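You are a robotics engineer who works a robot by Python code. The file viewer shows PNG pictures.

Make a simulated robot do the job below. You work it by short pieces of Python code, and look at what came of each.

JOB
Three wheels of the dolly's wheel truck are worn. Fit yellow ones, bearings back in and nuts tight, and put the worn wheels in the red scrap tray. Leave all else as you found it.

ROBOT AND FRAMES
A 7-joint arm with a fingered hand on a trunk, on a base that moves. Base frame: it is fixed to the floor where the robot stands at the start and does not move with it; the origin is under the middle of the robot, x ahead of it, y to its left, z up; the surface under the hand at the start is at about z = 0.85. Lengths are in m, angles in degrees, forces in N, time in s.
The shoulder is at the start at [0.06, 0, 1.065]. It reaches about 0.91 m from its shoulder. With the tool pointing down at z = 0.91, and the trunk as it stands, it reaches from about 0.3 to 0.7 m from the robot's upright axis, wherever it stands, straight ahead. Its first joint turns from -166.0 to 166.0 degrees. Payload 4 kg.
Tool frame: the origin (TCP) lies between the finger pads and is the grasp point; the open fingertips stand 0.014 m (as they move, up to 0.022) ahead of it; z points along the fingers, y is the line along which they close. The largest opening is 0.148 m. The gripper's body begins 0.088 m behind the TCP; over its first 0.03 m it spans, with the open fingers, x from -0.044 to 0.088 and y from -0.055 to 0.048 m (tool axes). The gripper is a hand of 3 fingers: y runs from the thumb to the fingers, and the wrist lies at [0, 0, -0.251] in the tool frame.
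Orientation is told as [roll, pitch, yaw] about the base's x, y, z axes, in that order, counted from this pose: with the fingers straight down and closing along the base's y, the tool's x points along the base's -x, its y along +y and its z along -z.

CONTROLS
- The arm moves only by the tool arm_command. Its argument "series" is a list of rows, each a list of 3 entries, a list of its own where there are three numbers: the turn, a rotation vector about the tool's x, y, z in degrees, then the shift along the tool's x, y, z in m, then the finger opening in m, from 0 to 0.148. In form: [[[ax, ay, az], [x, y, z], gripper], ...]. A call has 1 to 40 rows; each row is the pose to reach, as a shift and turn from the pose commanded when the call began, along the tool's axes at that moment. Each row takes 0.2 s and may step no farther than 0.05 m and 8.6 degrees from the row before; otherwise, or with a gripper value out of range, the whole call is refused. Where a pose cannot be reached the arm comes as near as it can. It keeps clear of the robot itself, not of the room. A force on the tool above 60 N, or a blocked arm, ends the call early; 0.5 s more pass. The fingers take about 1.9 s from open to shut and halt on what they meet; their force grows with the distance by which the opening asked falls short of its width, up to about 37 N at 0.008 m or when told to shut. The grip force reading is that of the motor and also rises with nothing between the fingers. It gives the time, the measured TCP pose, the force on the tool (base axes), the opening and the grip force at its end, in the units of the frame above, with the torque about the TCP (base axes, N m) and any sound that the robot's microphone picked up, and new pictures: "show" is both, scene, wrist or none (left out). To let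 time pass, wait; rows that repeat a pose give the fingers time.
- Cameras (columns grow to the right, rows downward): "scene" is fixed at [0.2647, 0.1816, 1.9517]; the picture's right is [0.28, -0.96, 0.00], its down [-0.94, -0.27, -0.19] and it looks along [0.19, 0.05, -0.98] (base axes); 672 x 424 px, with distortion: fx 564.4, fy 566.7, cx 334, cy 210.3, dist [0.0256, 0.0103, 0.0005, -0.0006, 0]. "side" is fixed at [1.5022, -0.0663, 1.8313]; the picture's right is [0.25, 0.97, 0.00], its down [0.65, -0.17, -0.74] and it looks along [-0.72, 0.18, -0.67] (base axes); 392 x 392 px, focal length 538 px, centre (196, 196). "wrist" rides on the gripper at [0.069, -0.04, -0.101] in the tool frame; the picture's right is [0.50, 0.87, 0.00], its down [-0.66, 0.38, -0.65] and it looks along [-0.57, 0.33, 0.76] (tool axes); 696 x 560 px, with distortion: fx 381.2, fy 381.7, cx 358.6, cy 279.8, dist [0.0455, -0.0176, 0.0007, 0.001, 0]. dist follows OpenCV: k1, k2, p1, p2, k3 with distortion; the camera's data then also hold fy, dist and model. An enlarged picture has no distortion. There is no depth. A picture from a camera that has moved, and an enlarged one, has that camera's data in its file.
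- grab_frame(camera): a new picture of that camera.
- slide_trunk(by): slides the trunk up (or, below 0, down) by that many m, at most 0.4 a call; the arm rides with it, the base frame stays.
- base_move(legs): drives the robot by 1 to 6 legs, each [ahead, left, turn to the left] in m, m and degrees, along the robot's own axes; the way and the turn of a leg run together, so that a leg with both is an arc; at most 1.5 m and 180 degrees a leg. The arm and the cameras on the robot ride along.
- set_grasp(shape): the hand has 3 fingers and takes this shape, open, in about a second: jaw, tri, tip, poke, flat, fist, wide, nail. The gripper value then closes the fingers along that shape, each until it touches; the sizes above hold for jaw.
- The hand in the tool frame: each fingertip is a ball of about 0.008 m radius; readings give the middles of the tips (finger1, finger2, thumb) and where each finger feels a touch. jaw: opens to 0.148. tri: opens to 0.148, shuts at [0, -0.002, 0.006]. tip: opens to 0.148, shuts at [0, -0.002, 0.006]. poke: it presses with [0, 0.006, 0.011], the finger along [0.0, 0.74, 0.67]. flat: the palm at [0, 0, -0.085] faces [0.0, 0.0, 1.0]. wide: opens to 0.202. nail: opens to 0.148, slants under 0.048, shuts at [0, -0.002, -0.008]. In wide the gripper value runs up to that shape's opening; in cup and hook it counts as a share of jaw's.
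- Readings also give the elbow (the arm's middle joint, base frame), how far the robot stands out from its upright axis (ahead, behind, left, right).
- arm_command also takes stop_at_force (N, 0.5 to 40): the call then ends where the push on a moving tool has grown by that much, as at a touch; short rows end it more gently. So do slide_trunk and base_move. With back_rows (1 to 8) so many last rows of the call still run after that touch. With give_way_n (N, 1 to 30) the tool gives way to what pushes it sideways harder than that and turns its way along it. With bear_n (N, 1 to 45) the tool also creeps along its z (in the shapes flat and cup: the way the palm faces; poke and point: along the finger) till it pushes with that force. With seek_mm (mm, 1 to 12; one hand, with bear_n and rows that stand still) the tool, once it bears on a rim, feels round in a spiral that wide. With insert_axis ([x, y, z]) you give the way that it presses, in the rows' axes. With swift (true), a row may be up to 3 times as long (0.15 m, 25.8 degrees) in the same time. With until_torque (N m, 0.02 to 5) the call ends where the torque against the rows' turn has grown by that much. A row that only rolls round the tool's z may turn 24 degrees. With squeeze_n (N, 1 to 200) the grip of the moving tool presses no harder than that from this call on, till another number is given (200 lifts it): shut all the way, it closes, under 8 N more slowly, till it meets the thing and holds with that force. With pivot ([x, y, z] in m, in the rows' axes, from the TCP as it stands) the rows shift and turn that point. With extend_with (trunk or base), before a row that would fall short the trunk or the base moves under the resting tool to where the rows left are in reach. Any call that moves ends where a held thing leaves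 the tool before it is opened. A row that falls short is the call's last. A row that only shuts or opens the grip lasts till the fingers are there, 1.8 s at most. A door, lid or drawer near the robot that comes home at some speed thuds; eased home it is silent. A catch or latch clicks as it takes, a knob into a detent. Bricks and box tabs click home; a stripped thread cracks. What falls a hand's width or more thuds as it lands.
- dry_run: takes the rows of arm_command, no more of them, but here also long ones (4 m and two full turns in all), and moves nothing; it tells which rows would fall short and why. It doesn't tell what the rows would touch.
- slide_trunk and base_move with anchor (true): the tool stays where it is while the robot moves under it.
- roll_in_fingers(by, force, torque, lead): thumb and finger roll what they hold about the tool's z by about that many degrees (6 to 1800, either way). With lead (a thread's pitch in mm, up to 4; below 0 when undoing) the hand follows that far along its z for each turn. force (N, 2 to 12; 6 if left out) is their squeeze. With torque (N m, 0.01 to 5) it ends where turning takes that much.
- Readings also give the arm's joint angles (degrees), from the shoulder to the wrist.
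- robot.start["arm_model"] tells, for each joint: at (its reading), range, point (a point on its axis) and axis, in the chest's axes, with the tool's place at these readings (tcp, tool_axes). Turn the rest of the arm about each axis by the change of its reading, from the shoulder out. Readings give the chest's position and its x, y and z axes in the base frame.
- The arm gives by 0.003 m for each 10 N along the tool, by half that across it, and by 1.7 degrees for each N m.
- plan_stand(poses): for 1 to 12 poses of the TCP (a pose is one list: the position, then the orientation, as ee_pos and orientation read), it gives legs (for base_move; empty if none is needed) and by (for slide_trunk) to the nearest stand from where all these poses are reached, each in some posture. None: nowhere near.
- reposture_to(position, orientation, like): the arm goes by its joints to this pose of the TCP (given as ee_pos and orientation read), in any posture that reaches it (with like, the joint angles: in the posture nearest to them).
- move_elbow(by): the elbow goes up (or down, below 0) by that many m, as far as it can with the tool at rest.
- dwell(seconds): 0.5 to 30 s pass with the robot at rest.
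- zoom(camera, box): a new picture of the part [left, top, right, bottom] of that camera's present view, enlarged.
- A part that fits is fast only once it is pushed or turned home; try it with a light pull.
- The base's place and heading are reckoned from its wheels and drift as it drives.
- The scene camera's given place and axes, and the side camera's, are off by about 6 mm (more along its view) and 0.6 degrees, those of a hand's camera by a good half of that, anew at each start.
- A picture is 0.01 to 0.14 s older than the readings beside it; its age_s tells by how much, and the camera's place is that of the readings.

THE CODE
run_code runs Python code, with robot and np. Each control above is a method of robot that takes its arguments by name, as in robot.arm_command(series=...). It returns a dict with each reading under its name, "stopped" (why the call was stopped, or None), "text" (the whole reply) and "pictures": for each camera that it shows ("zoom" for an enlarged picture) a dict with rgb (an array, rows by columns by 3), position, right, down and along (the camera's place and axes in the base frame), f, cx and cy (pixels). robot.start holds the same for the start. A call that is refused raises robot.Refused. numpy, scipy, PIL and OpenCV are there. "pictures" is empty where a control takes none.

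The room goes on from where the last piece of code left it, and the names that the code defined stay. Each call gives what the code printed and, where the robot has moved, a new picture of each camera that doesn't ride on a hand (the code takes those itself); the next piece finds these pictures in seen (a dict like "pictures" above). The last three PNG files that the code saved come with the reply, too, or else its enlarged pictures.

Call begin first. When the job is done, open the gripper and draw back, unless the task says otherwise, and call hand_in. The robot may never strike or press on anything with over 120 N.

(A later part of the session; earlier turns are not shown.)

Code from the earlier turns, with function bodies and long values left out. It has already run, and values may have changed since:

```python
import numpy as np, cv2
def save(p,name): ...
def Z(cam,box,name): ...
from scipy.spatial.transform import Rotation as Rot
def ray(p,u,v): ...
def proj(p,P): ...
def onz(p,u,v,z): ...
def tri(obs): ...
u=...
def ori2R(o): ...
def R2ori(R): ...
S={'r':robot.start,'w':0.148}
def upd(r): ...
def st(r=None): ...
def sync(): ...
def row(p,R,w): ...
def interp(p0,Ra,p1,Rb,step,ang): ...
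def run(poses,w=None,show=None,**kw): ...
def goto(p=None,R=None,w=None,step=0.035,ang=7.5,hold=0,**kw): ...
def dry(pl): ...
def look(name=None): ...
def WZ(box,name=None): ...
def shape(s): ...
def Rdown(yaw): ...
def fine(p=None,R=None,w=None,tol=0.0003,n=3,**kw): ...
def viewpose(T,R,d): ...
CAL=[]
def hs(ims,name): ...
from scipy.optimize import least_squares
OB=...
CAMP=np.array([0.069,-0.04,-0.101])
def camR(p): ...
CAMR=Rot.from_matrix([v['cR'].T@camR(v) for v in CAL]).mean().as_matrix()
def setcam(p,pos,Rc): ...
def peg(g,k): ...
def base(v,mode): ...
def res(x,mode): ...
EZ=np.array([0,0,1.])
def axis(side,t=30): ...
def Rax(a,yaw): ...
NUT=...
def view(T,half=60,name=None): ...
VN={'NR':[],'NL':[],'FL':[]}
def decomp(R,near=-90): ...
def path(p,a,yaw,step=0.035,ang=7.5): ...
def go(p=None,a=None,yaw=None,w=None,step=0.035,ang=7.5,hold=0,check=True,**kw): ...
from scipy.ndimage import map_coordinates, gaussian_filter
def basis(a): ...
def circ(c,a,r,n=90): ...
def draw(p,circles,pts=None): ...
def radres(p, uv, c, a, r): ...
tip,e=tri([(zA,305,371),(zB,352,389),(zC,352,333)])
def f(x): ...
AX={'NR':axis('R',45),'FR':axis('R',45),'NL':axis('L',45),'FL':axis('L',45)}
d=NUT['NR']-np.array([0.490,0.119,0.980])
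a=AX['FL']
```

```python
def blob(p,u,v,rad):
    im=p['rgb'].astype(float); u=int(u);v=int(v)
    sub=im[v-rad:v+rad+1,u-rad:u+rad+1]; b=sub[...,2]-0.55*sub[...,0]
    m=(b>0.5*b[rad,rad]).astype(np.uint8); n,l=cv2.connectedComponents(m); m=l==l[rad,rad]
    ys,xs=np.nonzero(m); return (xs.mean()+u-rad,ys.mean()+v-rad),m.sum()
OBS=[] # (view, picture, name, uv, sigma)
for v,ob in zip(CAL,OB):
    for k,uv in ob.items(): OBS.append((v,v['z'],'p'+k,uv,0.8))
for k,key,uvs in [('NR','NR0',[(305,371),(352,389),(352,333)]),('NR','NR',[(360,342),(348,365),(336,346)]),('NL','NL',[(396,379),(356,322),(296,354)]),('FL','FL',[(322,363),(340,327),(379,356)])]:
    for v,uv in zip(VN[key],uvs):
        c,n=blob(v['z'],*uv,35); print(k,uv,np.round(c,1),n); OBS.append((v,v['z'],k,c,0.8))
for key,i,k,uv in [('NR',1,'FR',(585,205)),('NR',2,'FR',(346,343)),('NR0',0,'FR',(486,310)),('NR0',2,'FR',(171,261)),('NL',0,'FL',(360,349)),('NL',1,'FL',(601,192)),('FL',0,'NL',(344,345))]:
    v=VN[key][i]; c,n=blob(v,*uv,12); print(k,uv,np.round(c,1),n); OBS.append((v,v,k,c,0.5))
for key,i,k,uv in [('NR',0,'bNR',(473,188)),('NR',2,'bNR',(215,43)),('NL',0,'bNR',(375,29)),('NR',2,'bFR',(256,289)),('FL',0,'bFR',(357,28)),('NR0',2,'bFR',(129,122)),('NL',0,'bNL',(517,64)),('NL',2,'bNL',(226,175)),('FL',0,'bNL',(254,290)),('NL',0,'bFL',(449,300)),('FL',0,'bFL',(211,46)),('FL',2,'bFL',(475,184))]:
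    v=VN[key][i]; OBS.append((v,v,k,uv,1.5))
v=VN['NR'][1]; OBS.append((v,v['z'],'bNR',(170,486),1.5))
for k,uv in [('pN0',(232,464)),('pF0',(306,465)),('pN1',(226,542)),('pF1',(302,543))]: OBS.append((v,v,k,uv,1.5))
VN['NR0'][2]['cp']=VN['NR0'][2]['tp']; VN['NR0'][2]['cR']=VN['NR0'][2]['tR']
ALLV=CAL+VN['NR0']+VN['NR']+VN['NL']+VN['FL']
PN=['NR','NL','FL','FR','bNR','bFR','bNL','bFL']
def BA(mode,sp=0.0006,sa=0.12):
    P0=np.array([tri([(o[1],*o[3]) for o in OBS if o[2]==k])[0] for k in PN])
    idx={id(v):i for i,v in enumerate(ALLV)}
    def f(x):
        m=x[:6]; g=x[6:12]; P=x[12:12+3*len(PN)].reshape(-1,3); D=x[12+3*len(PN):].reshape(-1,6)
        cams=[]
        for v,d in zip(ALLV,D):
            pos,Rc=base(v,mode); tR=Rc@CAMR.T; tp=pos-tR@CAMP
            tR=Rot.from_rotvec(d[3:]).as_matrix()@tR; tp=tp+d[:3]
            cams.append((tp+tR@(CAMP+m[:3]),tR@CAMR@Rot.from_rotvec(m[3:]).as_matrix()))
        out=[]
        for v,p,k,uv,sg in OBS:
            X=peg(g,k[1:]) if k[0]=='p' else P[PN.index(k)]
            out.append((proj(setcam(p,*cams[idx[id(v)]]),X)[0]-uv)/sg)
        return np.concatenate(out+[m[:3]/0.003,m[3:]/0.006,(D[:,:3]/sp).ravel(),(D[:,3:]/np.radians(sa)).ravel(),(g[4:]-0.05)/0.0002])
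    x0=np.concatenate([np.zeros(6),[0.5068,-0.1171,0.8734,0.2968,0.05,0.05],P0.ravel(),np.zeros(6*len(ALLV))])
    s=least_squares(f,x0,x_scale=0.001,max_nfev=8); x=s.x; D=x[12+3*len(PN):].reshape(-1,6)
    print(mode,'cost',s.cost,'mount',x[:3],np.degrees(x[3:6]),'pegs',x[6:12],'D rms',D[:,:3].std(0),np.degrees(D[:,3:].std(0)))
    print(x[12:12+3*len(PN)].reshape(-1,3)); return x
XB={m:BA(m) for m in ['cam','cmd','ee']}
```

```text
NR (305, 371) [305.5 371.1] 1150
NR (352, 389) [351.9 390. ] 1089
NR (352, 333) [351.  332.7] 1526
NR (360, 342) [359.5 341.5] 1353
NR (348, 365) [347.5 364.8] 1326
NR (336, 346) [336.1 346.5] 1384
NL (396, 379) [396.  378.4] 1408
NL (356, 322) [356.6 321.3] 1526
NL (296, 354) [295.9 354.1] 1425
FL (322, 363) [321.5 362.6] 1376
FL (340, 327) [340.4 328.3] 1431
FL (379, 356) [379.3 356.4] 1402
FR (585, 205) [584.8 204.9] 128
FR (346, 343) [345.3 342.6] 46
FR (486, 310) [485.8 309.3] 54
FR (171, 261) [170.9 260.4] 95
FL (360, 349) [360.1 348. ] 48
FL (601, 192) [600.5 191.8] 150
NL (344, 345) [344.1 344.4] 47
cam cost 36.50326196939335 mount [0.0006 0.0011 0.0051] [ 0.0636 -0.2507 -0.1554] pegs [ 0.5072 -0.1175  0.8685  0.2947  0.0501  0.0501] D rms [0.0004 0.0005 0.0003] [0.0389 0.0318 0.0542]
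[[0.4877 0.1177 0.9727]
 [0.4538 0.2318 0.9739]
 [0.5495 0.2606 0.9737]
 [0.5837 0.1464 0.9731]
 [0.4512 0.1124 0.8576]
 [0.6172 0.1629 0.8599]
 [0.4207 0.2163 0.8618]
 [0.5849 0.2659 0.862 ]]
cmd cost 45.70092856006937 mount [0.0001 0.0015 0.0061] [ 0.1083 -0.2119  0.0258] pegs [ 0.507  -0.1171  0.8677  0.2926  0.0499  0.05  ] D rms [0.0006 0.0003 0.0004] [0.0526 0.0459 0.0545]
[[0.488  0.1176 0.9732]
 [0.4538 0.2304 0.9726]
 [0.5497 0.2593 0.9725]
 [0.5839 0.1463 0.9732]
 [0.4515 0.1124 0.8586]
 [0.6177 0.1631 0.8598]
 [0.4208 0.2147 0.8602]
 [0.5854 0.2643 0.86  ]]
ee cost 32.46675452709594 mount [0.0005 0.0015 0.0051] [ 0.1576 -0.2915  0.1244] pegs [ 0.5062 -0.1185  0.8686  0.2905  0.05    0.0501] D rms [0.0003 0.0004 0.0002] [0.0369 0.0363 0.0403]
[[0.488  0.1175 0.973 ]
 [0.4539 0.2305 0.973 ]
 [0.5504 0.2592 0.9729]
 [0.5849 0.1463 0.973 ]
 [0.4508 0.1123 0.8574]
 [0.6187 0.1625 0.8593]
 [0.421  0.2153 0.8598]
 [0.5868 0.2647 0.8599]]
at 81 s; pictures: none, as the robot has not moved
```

```python
_base=base
def base(v,mode):
    if mode!='avg': return _base(v,mode)
    ms=['cam','ee']+(['cmd'] if 'cp' in v else [])
    b=[_base(v,m) for m in ms]
    return np.mean([x[0] for x in b],0),Rot.from_matrix([x[1] for x in b]).mean().as_matrix()
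xb=BA('avg',0.0004,0.07)
MP=CAMP+xb[:3]; MR=CAMR@Rot.from_rotvec(xb[3:6]).as_matrix(); PG=xb[6:12].copy()
TIP={k:xb[12+3*i:15+3*i].copy() for i,k in enumerate(PN[:4])}
TH=np.radians(16.7); EX=np.array([np.cos(TH),np.sin(TH),0]); EY=np.array([-np.sin(TH),np.cos(TH),0])
AX={'NR':axis('R',45),'FR':axis('R',45),'NL':axis('L',45),'FL':axis('L',45)}
def toolpose(v):
    pos,Rc=base(v,'avg'); tR=Rc@CAMR.T; return pos-tR@CAMP,tR
def cal(v,p=None):
    tp,tR=toolpose(v); return setcam(v if p is None else p,tp+tR@MP,tR@MR)
def calz(v): return cal(v,v['z'])
def intool(p): return setcam(p,MP,MR)
def calba(v,p=None):
    i=[id(x) for x in ALLV].index(id(v)); d=xb[12+3*len(PN):].reshape(-1,6)[i]
    tp,tR=toolpose(v); tR=Rot.from_rotvec(d[3:]).as_matrix()@tR; tp=tp+d[:3]
    return setcam(v if p is None else p,tp+tR@MP,tR@MR)
def hr(p,u,v,c,a):
    # closest approach of pixel ray to the axis: height along the axis and radius (for silhouette points)
    o,d=ray(p,u,v); n=np.cross(d,a); n/=np.linalg.norm(n); r=(o-c)@n
    t=np.linalg.lstsq(np.stack([d,-a],1),c-o,rcond=None)[0]; return round(t[1],4),round(abs(r),4)
# side view of NR stack from NL view 0 and of FR (yellow) from FL view 2
def overlay(v,k,cs,scale=4,box=None):
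    p=calba(v); u=proj(p,TIP[k]-AX[k]*0.025)[0].astype(int); h=75
    x0,y0=max(u[0]-h,0),max(u[1]-h,0)
    q=dict(p); q['rgb']=cv2.resize(p['rgb'][y0:y0+2*h,x0:x0+2*h],None,fx=scale,fy=scale,interpolation=cv2.INTER_CUBIC)
    q['f']*=scale; q['fy']*=scale; q['cx']=(p['cx']-x0+0.5)*scale-0.5; q['cy']=(p['cy']-y0+0.5)*scale-0.5
    return draw(q,[(TIP[k]+AX[k]*h_,AX[k],r_) for h_,r_ in cs])
cs=[(0.002,0.0135),(-0.007,0.0135),(-0.0135,0.016),(-0.016,0.027),(-0.040,0.027)]
hs([overlay(VN['NL'][0],'NR',cs),overlay(VN['FL'][2],'FR',cs),overlay(VN['NR'][2],'NL',cs)],'a.png')
hs([draw(calba(v,v['z']),[(TIP['NR']+AX['NR']*h_,AX['NR'],r_) for h_,r_ in cs]) for v in VN['NR0'][:2]+VN['NR'][:1]],'b.png')
robot.dwell(seconds=0.5);
```

```text
avg cost 33.320976903460064 mount [0.0004 0.0015 0.0058] [ 0.1122 -0.2786  0.0067] pegs [ 0.5068 -0.1177  0.8679  0.2922  0.05    0.05  ] D rms [0.0002 0.0002 0.0002] [0.0152 0.0171 0.0215]
[[0.4879 0.1176 0.973 ]
 [0.4539 0.2307 0.9729]
 [0.5499 0.2594 0.9728]
 [0.5839 0.1462 0.9731]
 [0.4512 0.1124 0.858 ]
 [0.6178 0.163  0.8597]
 [0.4209 0.2153 0.8603]
 [0.5858 0.2647 0.8604]]
at 81 s; pictures: scene, side, a.png
```

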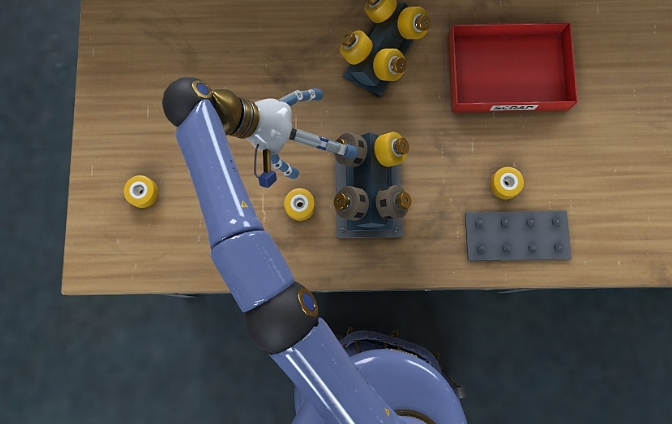

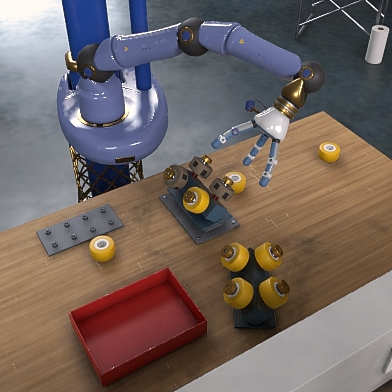

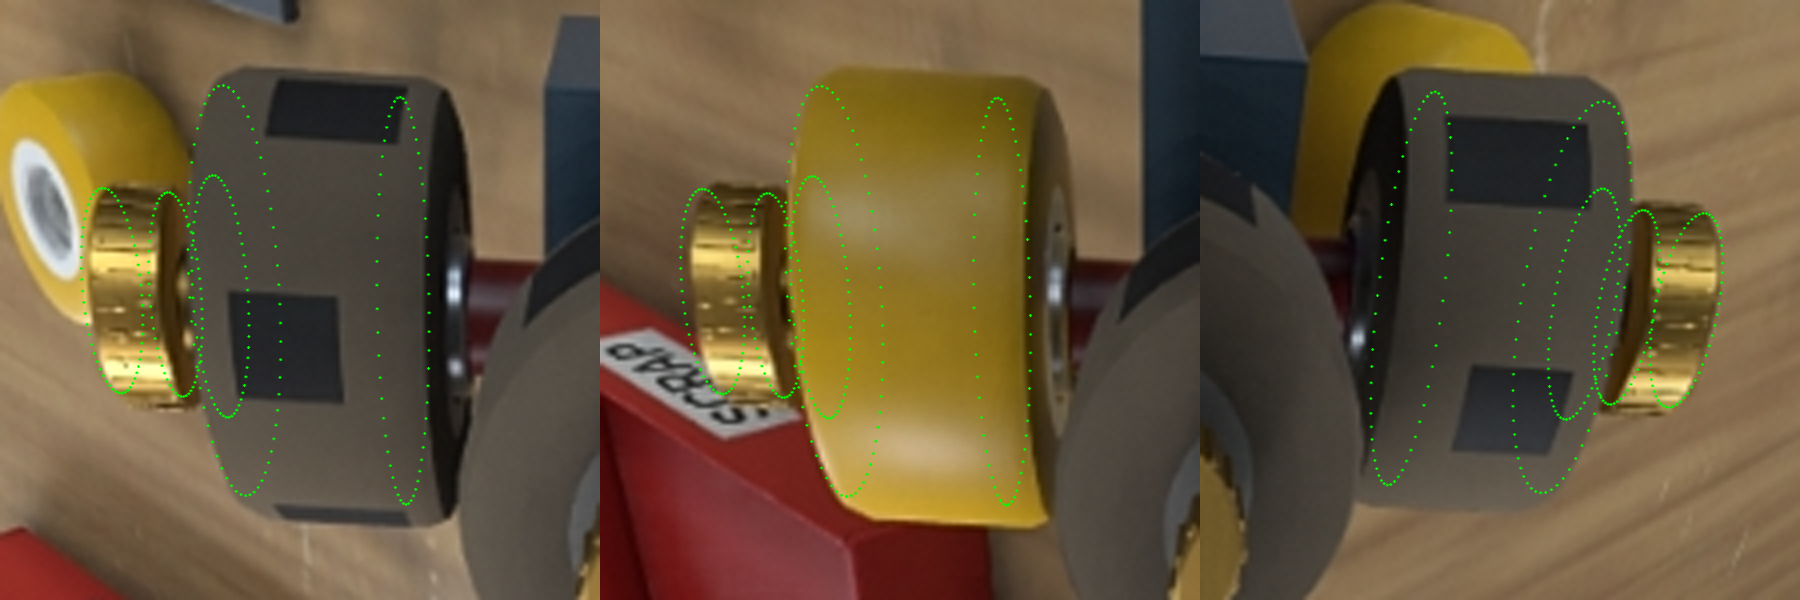

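View /workdir/runs/start0/b.png

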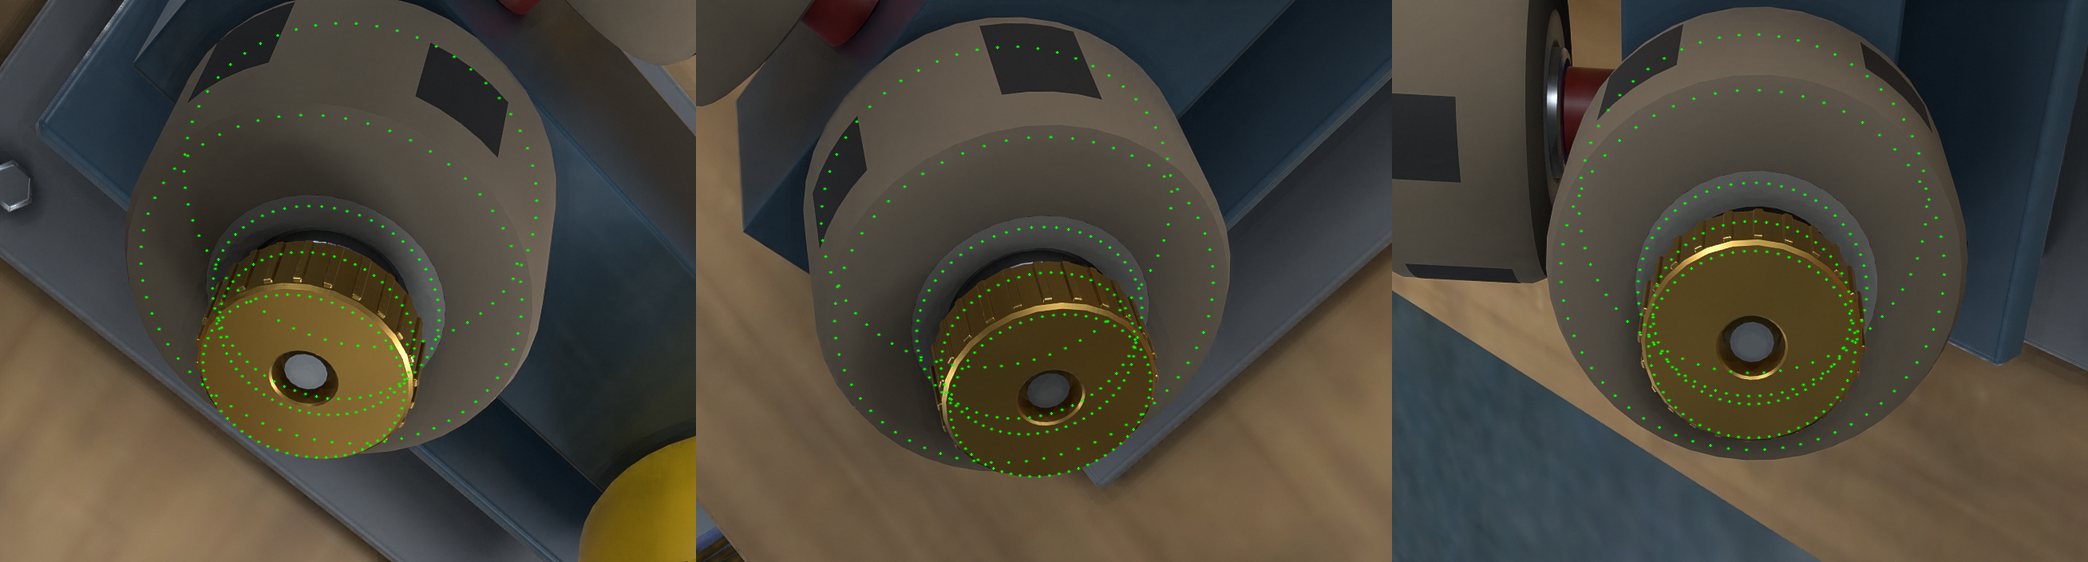

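```python
go(TIP['FL']+AX['FL']*0.10,AX['FL'],-10)
go([0.50,0.18,1.11],EZ,-60)
k='NR'; a=AX[k]
go(TIP[k]+a*0.09,a,-100,w=0.05)
go(TIP[k]+a*0.025,a,-100,hold=2)
v=view(TIP[k],70); z=calz(v); u=proj(z,TIP[k])[0]; c,n=blob(z,*u,35); print(u,c,n)
o,d=ray(z,*c); X=o+d*((TIP[k]-o)@a)/(d@a); print('seen tip - model',X-TIP[k], 'tool-cmd',toolpose(v)[0]-S['cp'])
o,d=ray(intool(v['z']),*c); print('tip in tool',o+d*(0.025-o[2])/d[2])
hs([v['rgb'],v['z']['rgb']],'a.png'); st()
```

```text
ERR [ 0.002  -0.0047 -0.0015] 0.5269108925281966
time_s: 82.3
ee_pos: [0.5316, 0.3225, 1.0421]
orientation: [-41.4, -18.9, -2.9]
contact_force: [-0.6, 0.4, -0.4]
moment: [-0.04, 0.0, -0.01]
width: 0.1469
grasp_force: 0.1
shape: tip
fingertips: [[0.0702, 0.0412, 0.0062], [-0.0709, 0.0406, 0.0059], [0.0004, -0.0823, 0.0065]]
joint angles: [-53.9, 70.7, -36.8, 14.7, -8.5, 114.6, -47.4]
elbow: [0.269, 0.2533, 1.1503]
out of reach, approached as far as the arm can: row 2 (row 2: joint 6 at its end (1 is at the shoulder); short by 0.007 m and 0.0 degrees)
joints allow a turn about the tool's z of: [220.0, -120.0]
trunk travel left (down, up): [-0.5, 0.09]
robot x, y, heading: [0.0026, -0.0005, 0.0]
stands out: [0.622, 0.285, 0.555, 0.261]
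chest position: [0.0007, 0.0009, 1.0643]
chest axes: [[1.0, 0.0, 0.0002], [0.0, 1.0, -0.0002], [-0.0002, 0.0002, 1.0]]
Traceback (most recent call last):
  File "code20", line 2, in <module>
    go(TIP['FL']+AX['FL']*0.10,AX['FL'],-10)
    ~~^^^^^^^^^^^^^^^^^^^^^^^^^^^^^^^^^^^^^^
  File "code13", line 19, in go
    print('ERR',e,ea); print(r['text']); raise RuntimeError('pose not reached')
                                         ^^^^^^^^^^^^^^^^^^^^^^^^^^^^^^^^^^^^^^
RuntimeError: pose not reached
at 82 s; pictures: scene, side
```

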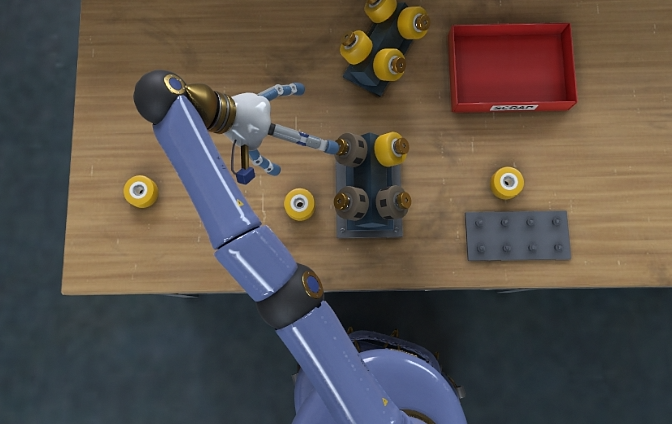

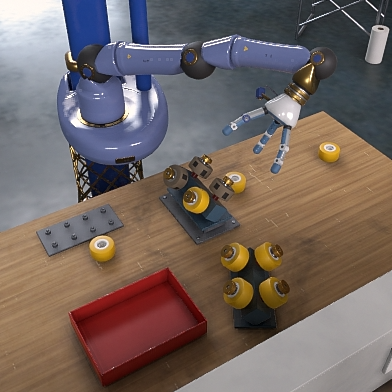

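```python
sync()
go([0.52,0.26,1.08],axis('L',22),-30)
go([0.50,0.18,1.11],EZ,-60)
k='NR'; a=AX[k]
go(TIP[k]+a*0.09,a,-100,w=0.05)
go(TIP[k]+a*0.025,a,-100,hold=2)
v=view(TIP[k],70); z=calz(v); u=proj(z,TIP[k])[0]; c,n=blob(z,*u,35); print(u,c,n)
o,d=ray(z,*c); X=o+d*((TIP[k]-o)@a)/(d@a); print('seen tip - model',X-TIP[k], 'tool-cmd',toolpose(v)[0]-S['cp'])
o,d=ray(intool(v['z']),*c); print('tip in tool',o+d*(0.025-o[2])/d[2])
hs([v['rgb'],v['z']['rgb']],'a.png'); st()
```

```text
[343.9366 313.0676] (np.float64(348.3891762833267), np.float64(323.38201352964586)) 2513
seen tip - model [ 0.0007 -0.0006 -0.0008] tool-cmd [-0.0019  0.0006 -0.0011]
tip in tool [-0.001  0.003  0.025]
t 88.9 pos [0.4892, 0.1015, 0.9894] ori [-24.4, 38.8, -108.9] F [0.1, -0.4, -0.5] M [-0.01, 0.01, 0.02] w 0.0505 g 0.1 stop None
at 89 s; pictures: scene, side, a.png
```

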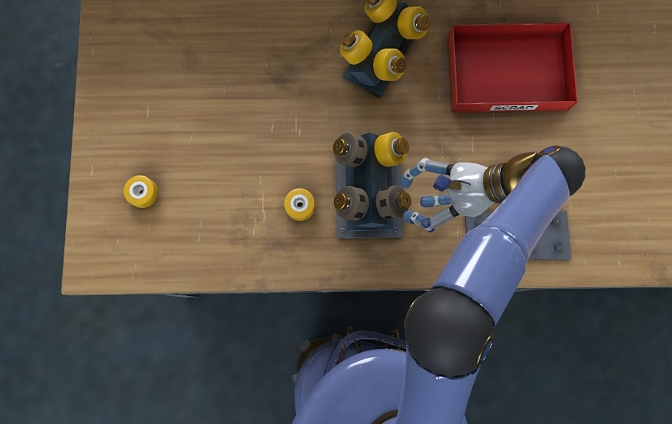

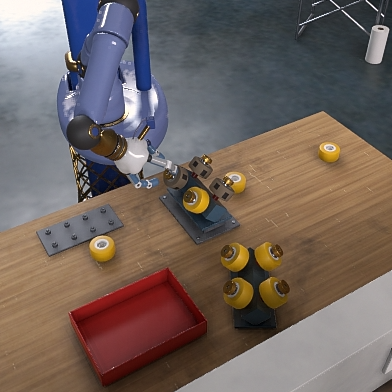

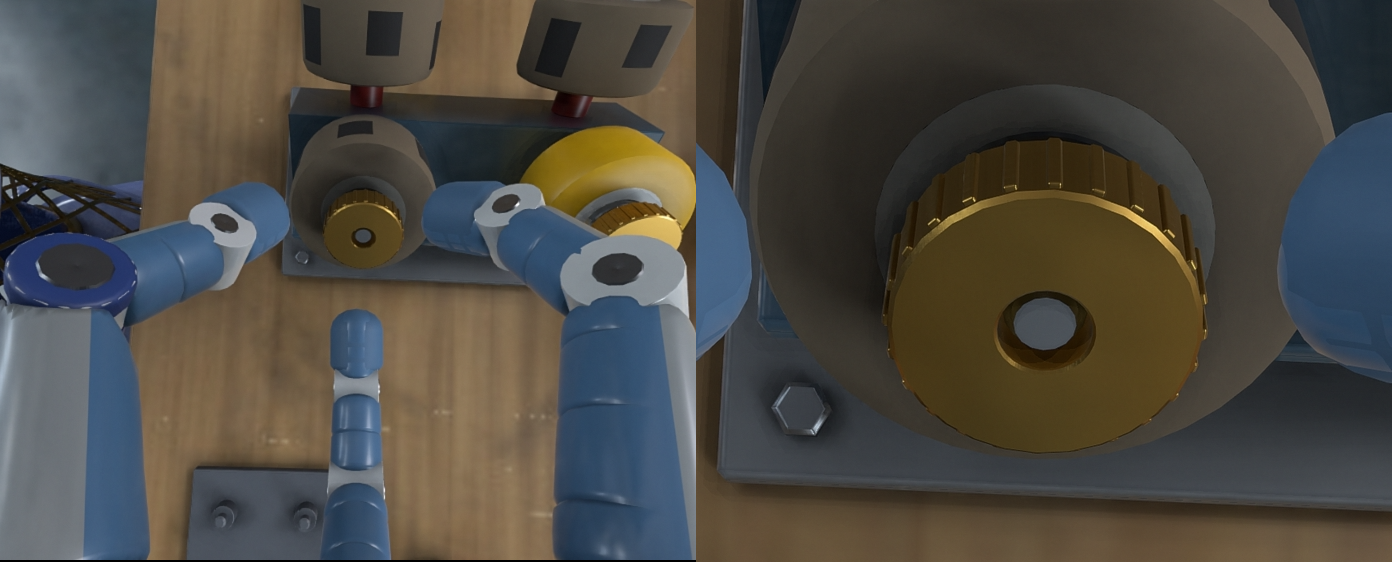

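```python
def view(T,half=60,name=None,free=False):
    v=look(); v['q']=S['r']['joint angles']
    u=proj(cal(v),T)[0]; u=np.clip(u,[half*1.24+1,half+1],[695-half*1.24,559-half])
    v['z']=WZ([u[0]-half*1.24,u[1]-half,u[0]+half*1.24,u[1]+half],name); return v
def resync(v,K=0.7):
    vv={x:v[x] for x in v if x not in('cp','cR')}; tp,tR=toolpose(vv)
    e=tp-S['cp']; rv=Rot.from_matrix(tR@S['cR'].T).as_rotvec()
    S['cp']=S['cp']+K*e; S['cR']=Rot.from_rotvec(rv*K).as_matrix()@S['cR']; return e,np.degrees(rv)
def believed(p): return setcam(p,S['cp']+S['cR']@MP,S['cR']@MR)
def onplane(p,uv,c,a):
    o,d=ray(p,*uv); return o+d*((c-o)@a)/(d@a)
def findtip(k,name=None):
    v=view(TIP[k],70); print('resync',resync(v)); z=believed(v['z']); u=proj(z,TIP[k])[0]; c,n=blob(z,*u,45)
    X=onplane(z,c,TIP[k],AX[k]); print('tip off',X-TIP[k],n,'in tool',S['cR'].T@(X-S['cp']))
    if name: hs([v['rgb'],draw(z,[],[c])],name)
    return X,v
X,v=findtip(k)
go(X+a*0.015,a,-100,hold=2)
X,v=findtip(k)
go(X+a*0.002,a,-100,hold=2,step=0.006); st()
v=view(TIP[k],70); hs([v['rgb'],v['z']['rgb']],'a.png')
r=go(w=0.0,hold=1,squeeze_n=10); print(r['text'])
v=view(TIP[k],70); hs([v['rgb'],v['z']['rgb']],'b.png')
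```

```text
resync (array([-0.0029,  0.001 , -0.0016]), array([-0.2298,  0.2603, -0.1235]))
tip off [ 0.0006 -0.0006 -0.0008] 2557 in tool [-0.      0.0024  0.0233]
resync (array([ 0.0002,  0.0006, -0.0011]), array([ 0.1782, -0.0027, -0.0425]))
tip off [0.     0.0004 0.0003] 2781 in tool [ 0.0014 -0.0013  0.0142]
t 91.3 pos [0.4877, 0.1147, 0.9753] ori [-24.3, 39.3, -108.8] F [0.6, -1.2, 0.2] M [0.03, 0.01, 0.0] w 0.0505 g 0.1 stop None
time_s: 93.2
ee_pos: [0.4878, 0.1151, 0.9748]
orientation: [-24.3, 39.2, -108.8]
contact_force: [0.1, 0.6, 0.2]
mean force: [-0.1, -0.08, 0.04]
moment: [-0.01, 0.0, 0.03]
width: 0.0254
grasp_force: 7.5
shape: tip
fingertips: [[0.0171, 0.0098, 0.005], [-0.0167, 0.0101, 0.0062], [-0.0002, -0.0193, 0.0056]]
touch: [[0.012, 0.0073, 0.0053], [-0.0135, 0.0073, 0.0065], [-0.0019, -0.0141, 0.0058]]
joint angles: [-21.6, 38.0, -39.0, 97.4, 58.4, 90.1, -27.8]
elbow: [0.2831, 0.0626, 1.3107]
joints allow a turn about the tool's z of: [210.0, -150.0]
trunk travel left (down, up): [-0.5, 0.09]
robot x, y, heading: [0.0026, -0.0005, 0.0]
stands out: [0.599, 0.285, 0.338, 0.261]
chest position: [0.0004, 0.0001, 1.0635]
chest axes: [[1.0, 0.0001, -0.0002], [-0.0001, 1.0, -0.0002], [0.0002, 0.0002, 1.0]]
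at 93 s; pictures: scene, side, a.png, b.png
```

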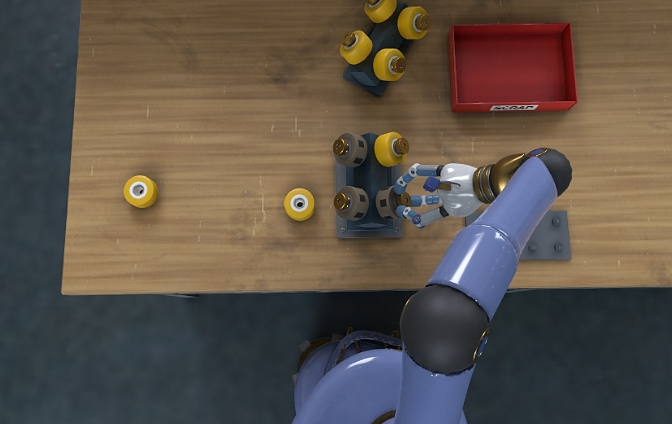

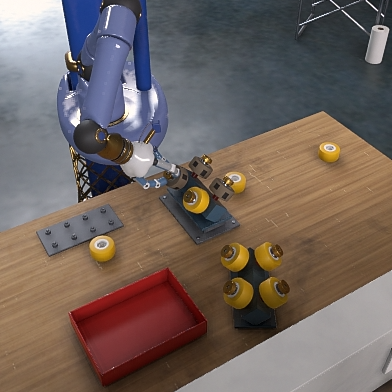

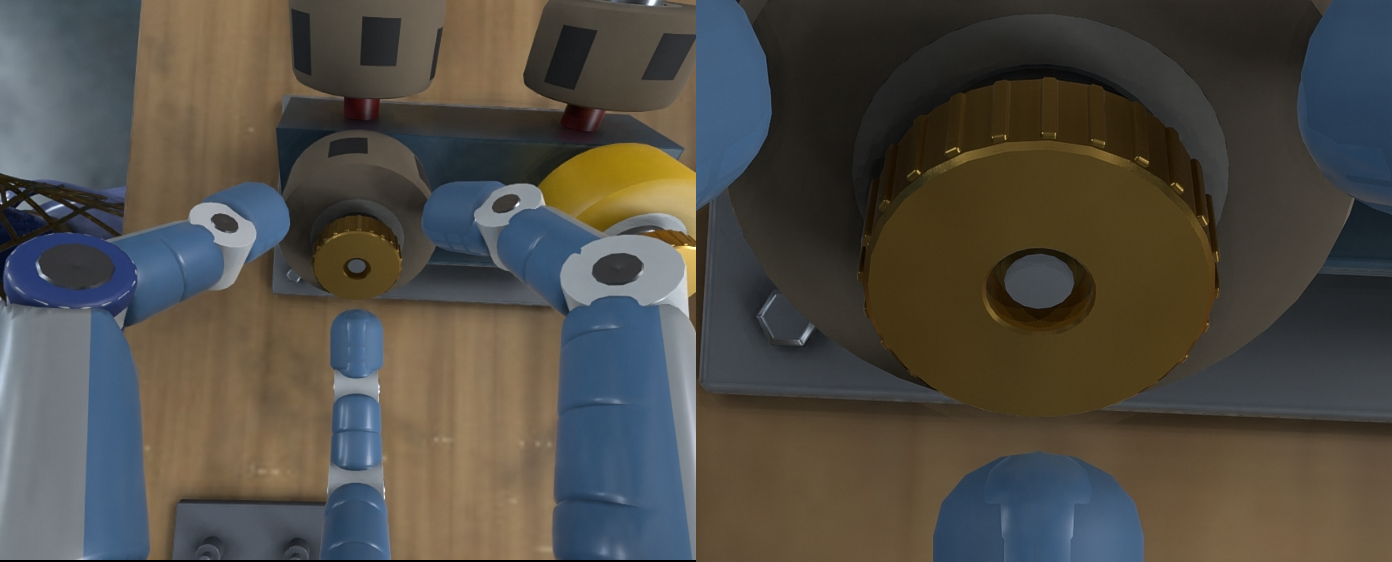

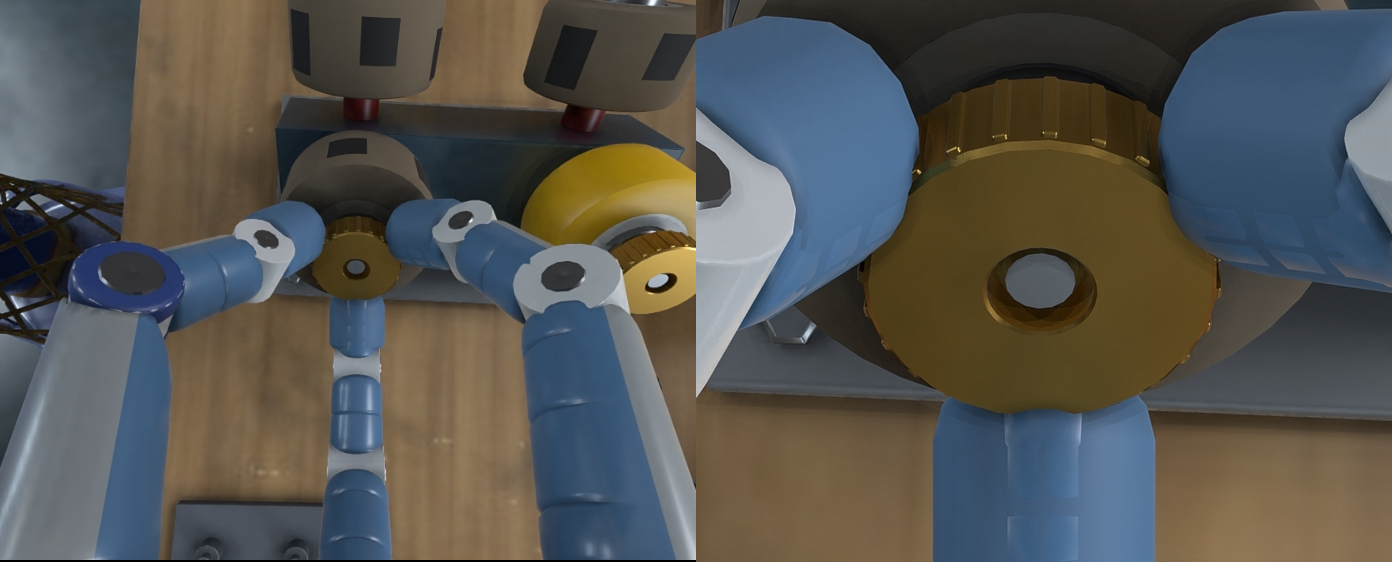

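```python
def FT(r=None):
    r=r or S['r']; F=np.array(r.get('mean force',r['contact_force'])); M=np.array(r['moment'])
    return (S['R'].T@F).round(1),(S['R'].T@M).round(2)
r=go(w=0.0,hold=1,squeeze_n=30); st()
for y in [-98,-96,-94,-91,-88,-84,-80,-70]:
    r=go(yaw=y,hold=1); print(y,FT(),round(decomp(S['R'])[1],1),r['width'],r['grasp_force'],[l for l in r['text'].split('\n') if 'sound' in l])
v=view(TIP[k],70); hs([v['rgb'],v['z']['rgb']],'a.png')
```

```text
t 93.9 pos [0.4877, 0.1155, 0.9748] ori [-24.3, 39.2, -108.8] F [0.1, 1.3, -0.2] M [0.01, 0.04, -0.03] w 0.0254 g 20.6 stop None
-98 (array([ 1.9, -1.4,  0.9]), array([-0.05, -0.03,  0.07])) -98.1 0.0258 29.9 []
-96 (array([ 2.1, -1.1,  1.9]), array([ 0.01, -0.03,  0.11])) -96.1 0.0258 29.9 []
-94 (array([3.9, 0.9, 2.6]), array([-0.03, -0.02,  0.14])) -94.2 0.0258 29.4 []
-91 (array([ 1.8, -1.8,  1.2]), array([ 0.02, -0.01,  0.15])) -91.4 0.0258 29.6 []
-88 (array([0.9, 1.1, 1.2]), array([-0.01, -0.03,  0.18])) -88.1 0.0256 29.5 []
-84 (array([ 0.5, -2.9,  1.2]), array([ 0.05, -0.03,  0.32])) -84.4 0.0256 30.1 []
-80 (array([-1.8, -1.7,  1.4]), array([ 0.09, -0.09,  0.04])) -80.2 0.0256 30.4 []
STOPPED: stopped in row 2: the held thing left the tool; the commanded pose is now the measured one
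-70 (array([ -0.5, -13.7,   0.2]), array([0.08, 0.02, 0.01])) -77.6 0.0039 30.4 []
at 101 s; pictures: scene, side, a.png
```

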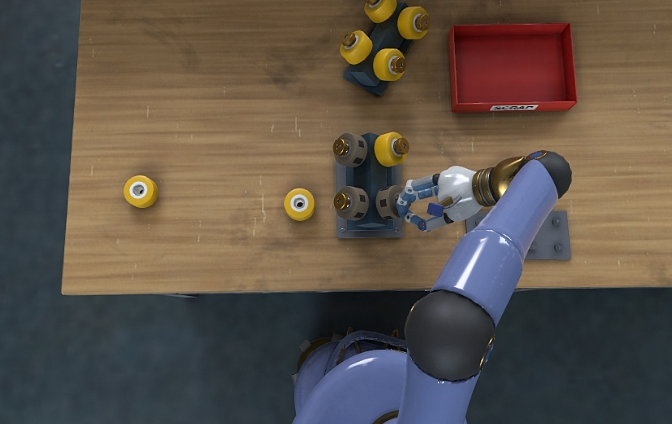

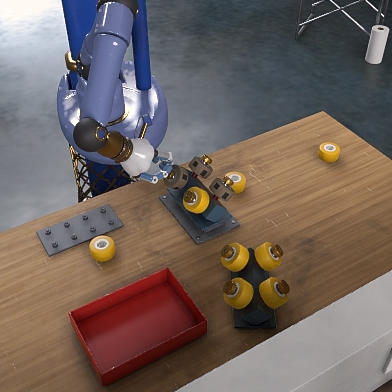

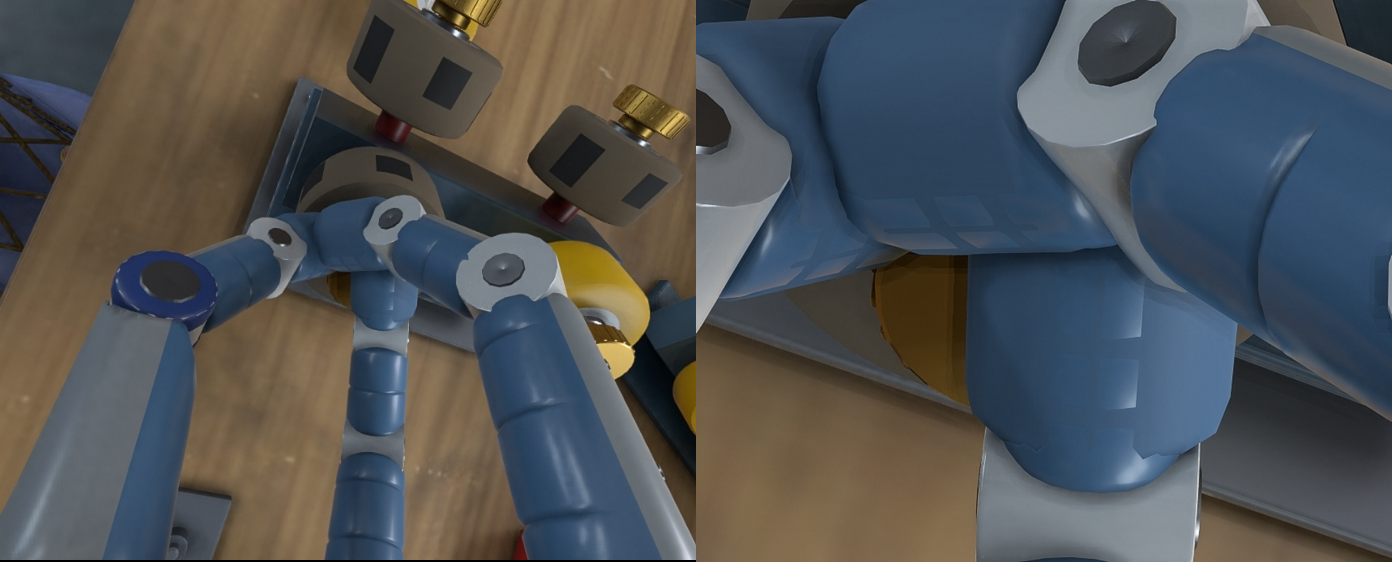

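```python
print(r['text'])
S['yaw']=-77
r=go(S['cp']+a*0.004,w=0.05,hold=2,check=False); st()
go(TIP[k]+a*0.015,a,-100,hold=2)
X,v=findtip(k,'a.png')
```

```text
time_s: 100.7
ee_pos: [0.4811, 0.1136, 0.9785]
orientation: [-5.1, 45.1, -79.7]
contact_force: [-13.2, -3.5, 0.4]
moment: [0.01, 0.07, 0.05]
width: 0.0039
grasp_force: 30.4
shape: tip
fingertips: [[0.0087, -0.0111, -0.0029], [0.0124, 0.0035, -0.007], [0.0, -0.0119, 0.0053]]
touch: [-, -, [0.0022, -0.01, 0.0047]]
joint angles: [-20.2, 36.7, -36.7, 98.2, 56.8, 89.3, -49.4]
elbow: [0.2791, 0.0599, 1.3181]
joints allow a turn about the tool's z of: [230.0, -130.0]
trunk travel left (down, up): [-0.5, 0.09]
robot x, y, heading: [0.0025, -0.0005, 0.0]
stands out: [0.595, 0.285, 0.337, 0.261]
chest position: [-0.0018, -0.0005, 1.0638]
chest axes: [[1.0, -0.0001, 0.0013], [0.0001, 1.0, 0.0003], [-0.0013, -0.0003, 1.0]]
stopped in row 2: the held thing left the tool; the commanded pose is now the measured one
t 102.5 pos [0.4866, 0.1126, 0.9767] ori [-5.0, 44.9, -79.9] F [0.0, 0.5, -0.1] M [0.01, 0.03, 0.04] w 0.0508 g 0.0 stop None
resync (array([ 0.0036,  0.0014, -0.0036]), array([-0.1603,  0.2734, -0.5131]))
tip off [-0.0016 -0.0003  0.0002] 2649 in tool [-0.0003 -0.0047  0.0131]
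at 104 s; pictures: scene, side, a.png
```

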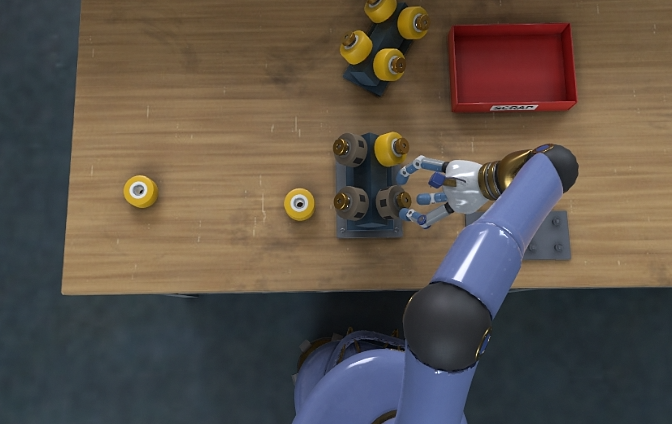

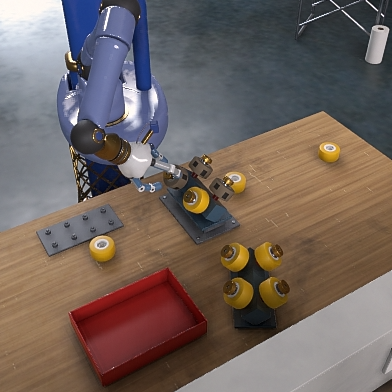

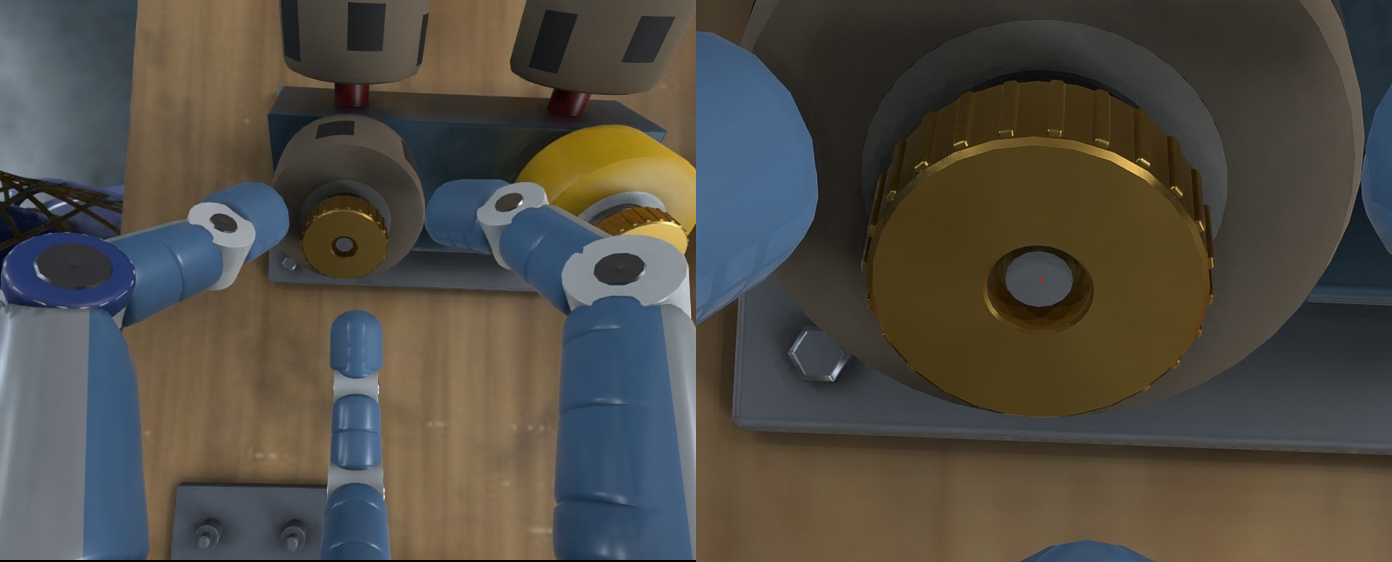

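```python
go(X+a*0.012,a,-100,hold=2)
X,v=findtip(k)
go(X+a*0.0015,a,-100,w=0.04,hold=2,step=0.006); st()
v0=view(TIP[k],70)
r=upd(robot.roll_in_fingers(by=-100,force=10,lead=-1.25)); print(r['text'])
v=view(TIP[k],70); hs([v0['z']['rgb'],v['z']['rgb']],'a.png'); save(v,'b.png')
```

```text
resync (array([ 0.001 ,  0.0005, -0.0025]), array([-0.0022,  0.2783, -0.3847]))
tip off [-0.0008  0.0001  0.0003] 2867 in tool [ 0.0012 -0.0005  0.0107]
t 105.6 pos [0.4874, 0.1167, 0.976] ori [-23.9, 39.2, -108.3] F [0.1, 0.9, -0.3] M [0.03, 0.0, -0.02] w 0.0406 g 0.2 stop None
time_s: 114.2
ee_pos: [0.4884, 0.1149, 0.9749]
orientation: [43.7, 11.4, 4.7]
contact_force: [-0.2, 0.3, -0.2]
mean force: [-0.03, -0.09, -0.83]
moment: [-0.01, 0.02, -0.01]
width: 0.0362
grasp_force: 0.2
shape: tip
fingertips: [[0.0217, 0.0125, 0.0058], [-0.0216, 0.0127, 0.0066], [-0.0001, -0.0266, 0.0054]]
joint angles: [4.0, 32.0, -3.1, 97.7, 43.4, 76.8, -117.7]
elbow: [0.2682, -0.0193, 1.3324]
trunk travel left (down, up): [-0.5, 0.09]
robot x, y, heading: [0.0026, -0.0005, 0.0]
stands out: [0.597, 0.285, 0.338, 0.261]
chest position: [-0.0002, 0.0005, 1.0646]
chest axes: [[1.0, 0.0, -0.0001], [0.0, 1.0, -0.0001], [0.0001, 0.0001, 1.0]]
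fingers rolled: -100.0
strokes: 2
at 114 s; pictures: scene, side, a.png, b.png
```

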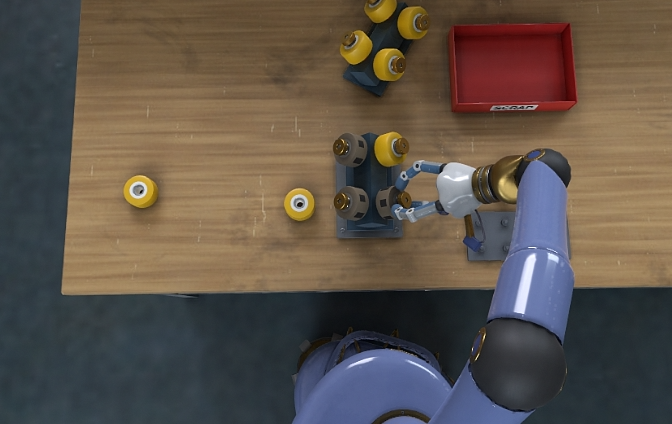

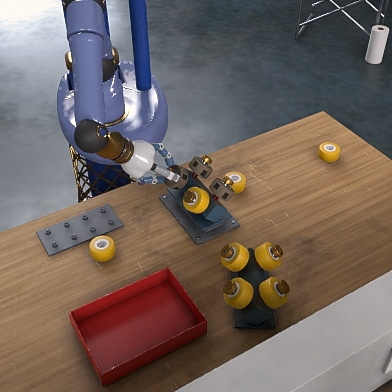

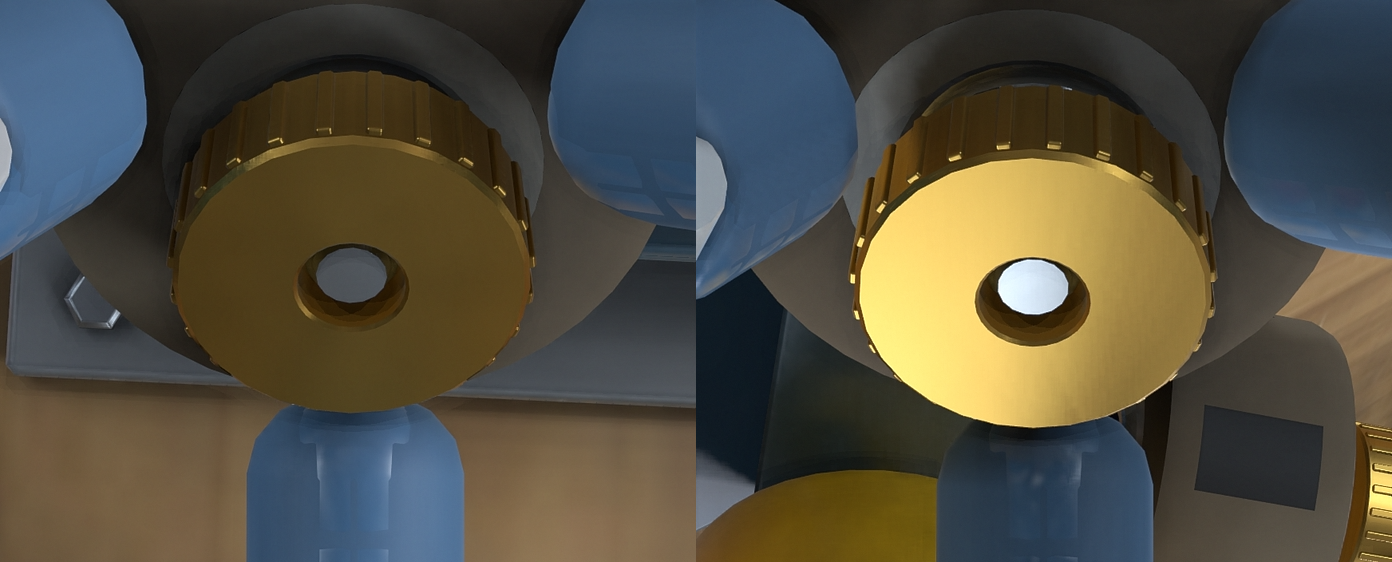

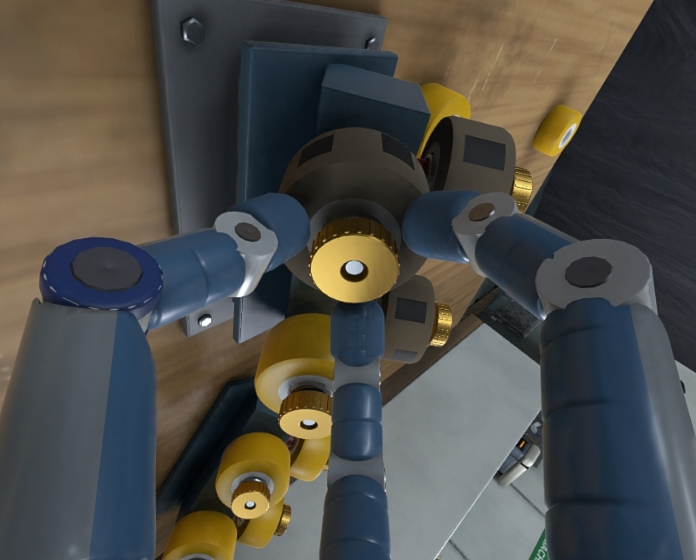

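```python
def edgepts(p,c,a,r,W,n=120,arc=None,sg=1.0,img=None):
    im=gaussian_filter(p['rgb'].astype(float),(sg,sg,0)) if img is None else img
    P=circ(c,a,r,n); 
    if arc is not None:
        tocam=p['position']-c; tocam-=a*(tocam@a); tocam/=np.linalg.norm(tocam)
        an=np.degrees(np.arccos(np.clip((P-c)@tocam/r,-1,1))); P=P[(an>=arc[0])&(an<=arc[1])]
    u=proj(p,P); nn=proj(p,c+(P-c)*1.02)-u; T=np.cross(a,P-c); tt=proj(p,P+T*0.01)-u; tt/=np.linalg.norm(tt,axis=1)[:,None]
    nr=np.stack([tt[:,1],-tt[:,0]],1); nr*=np.sign((nr*nn).sum(1))[:,None]
    s=np.arange(-W,W+0.01,0.5); G=u[:,None,:]+nr[:,None,:]*s[None,:,None]
    prof=np.stack([map_coordinates(np.log(im[...,ch]+15),[G[...,1],G[...,0]],order=1,mode='nearest') for ch in range(3)],-1)
    g=np.linalg.norm(prof[:,2:]-prof[:,:-2],axis=-1); s=s[1:-1]; gw=g*np.exp(-0.5*(s/(W*0.9))**2)
    i=gw.argmax(1); ok=(i>0)&(i<len(s)-1)&(g.max(1)>0.025)&(u[:,0]>W)&(u[:,1]>W)&(u[:,0]<im.shape[1]-W)&(u[:,1]<im.shape[0]-W)
    return (u+nr*s[i][:,None])[ok]
def fitc(p,c,a,circles,Ws=(14,8,4,3),mode='3d',fit_a=False):
    c=np.array(c,float); a=np.array(a,float); im=gaussian_filter(p['rgb'].astype(float),(1,1,0)); e1,e2=basis(a)
    B={'3d':np.eye(3),'plane':np.stack([e1,e2],1)}[mode]; nb=B.shape[1]
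    for W in Ws:
        pts=[edgepts(p,c+a*cc[0],a,cc[1],W,arc=cc[2] if len(cc)>2 else None,img=im) for cc in circles]
        def un(x):
            aa=a+(e1*x[nb]+e2*x[nb+1])*20 if fit_a else a
            return c+B@x[:nb],aa/np.linalg.norm(aa)
        def f(x):
            cc_,aa=un(x); return np.concatenate([radres(p,q,cc_+aa*cc[0],aa,cc[1]) for q,cc in zip(pts,circles) if len(q)])*1000
        s=least_squares(f,np.zeros(nb+2*fit_a),loss='cauchy',f_scale=0.03*W,x_scale=0.001); c,a=un(s.x)
    return c,a,float(np.median(np.abs(s.fun))),np.concatenate(pts)
# calibrate radius and height of the nut's top face from the nine survey views
for name,h0,r0,arc in [('top far',0.0012,0.0137,(110,180)),('hole',0.0012,0.0045,None),('hub',-0.0145,0.017,(0,85)),('rim',-0.018,0.029,(0,80))]:
    h,r_=h0,r0
    for W in (8,5,3):
        D=[(calba(v,v['z']),kk) for key,kk in [('NR0','NR'),('NR','NR'),('NL','NL'),('FL','FL')] for v in VN[key]]
        pts=[edgepts(p,TIP[kk]+AX[kk]*h,AX[kk],r_,W,arc=arc) for p,kk in D]
        s=least_squares(lambda x:np.concatenate([radres(p,q,TIP[kk]+AX[kk]*x[0],AX[kk],x[1]) for (p,kk),q in zip(D,pts) if len(q)])*1000,[h,r_],loss='cauchy',f_scale=0.1,x_scale=0.001); h,r_=s.x
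    print(name,s.x*1000,np.median(np.abs(s.fun)))
r=upd(robot.roll_in_fingers(by=-360,force=6,lead=-2)); print(r['text'])
v1=view(TIP[k],70); hs([v1['rgb'],v1['z']['rgb']],'a.png')
```

```text
top far [ 0.8795 14.5227] 0.08457857821119602
hole [1.2127 4.333 ] 0.004218892527532627
hub [-13.6381  17.4551] 0.1025270018030211
rim [-14.6563  29.2256] 0.09957199627244444
time_s: 146.2
ee_pos: [0.4875, 0.1143, 0.9758]
orientation: [43.1, 11.5, 4.6]
contact_force: [-0.2, -0.7, 0.7]
mean force: [-0.01, -0.19, 0.52]
moment: [0.01, 0.0, 0.02]
width: 0.0342
grasp_force: 0.1
shape: tip
fingertips: [[0.0217, 0.0125, 0.0058], [-0.0216, 0.0127, 0.0066], [-0.0001, -0.0266, 0.0054]]
joint angles: [12.9, 31.9, 8.7, 97.8, 37.9, 73.6, -113.6]
elbow: [0.2621, -0.0443, 1.3268]
trunk travel left (down, up): [-0.5, 0.09]
robot x, y, heading: [0.0026, -0.0005, 0.0]
stands out: [0.595, 0.285, 0.338, 0.261]
chest position: [-0.0002, 0.0005, 1.0646]
chest axes: [[1.0, 0.0, -0.0001], [0.0, 1.0, 0.0], [0.0001, 0.0, 1.0]]
fingers rolled: -360.0
strokes: 3
at 146 s; pictures: scene, side, a.png
```

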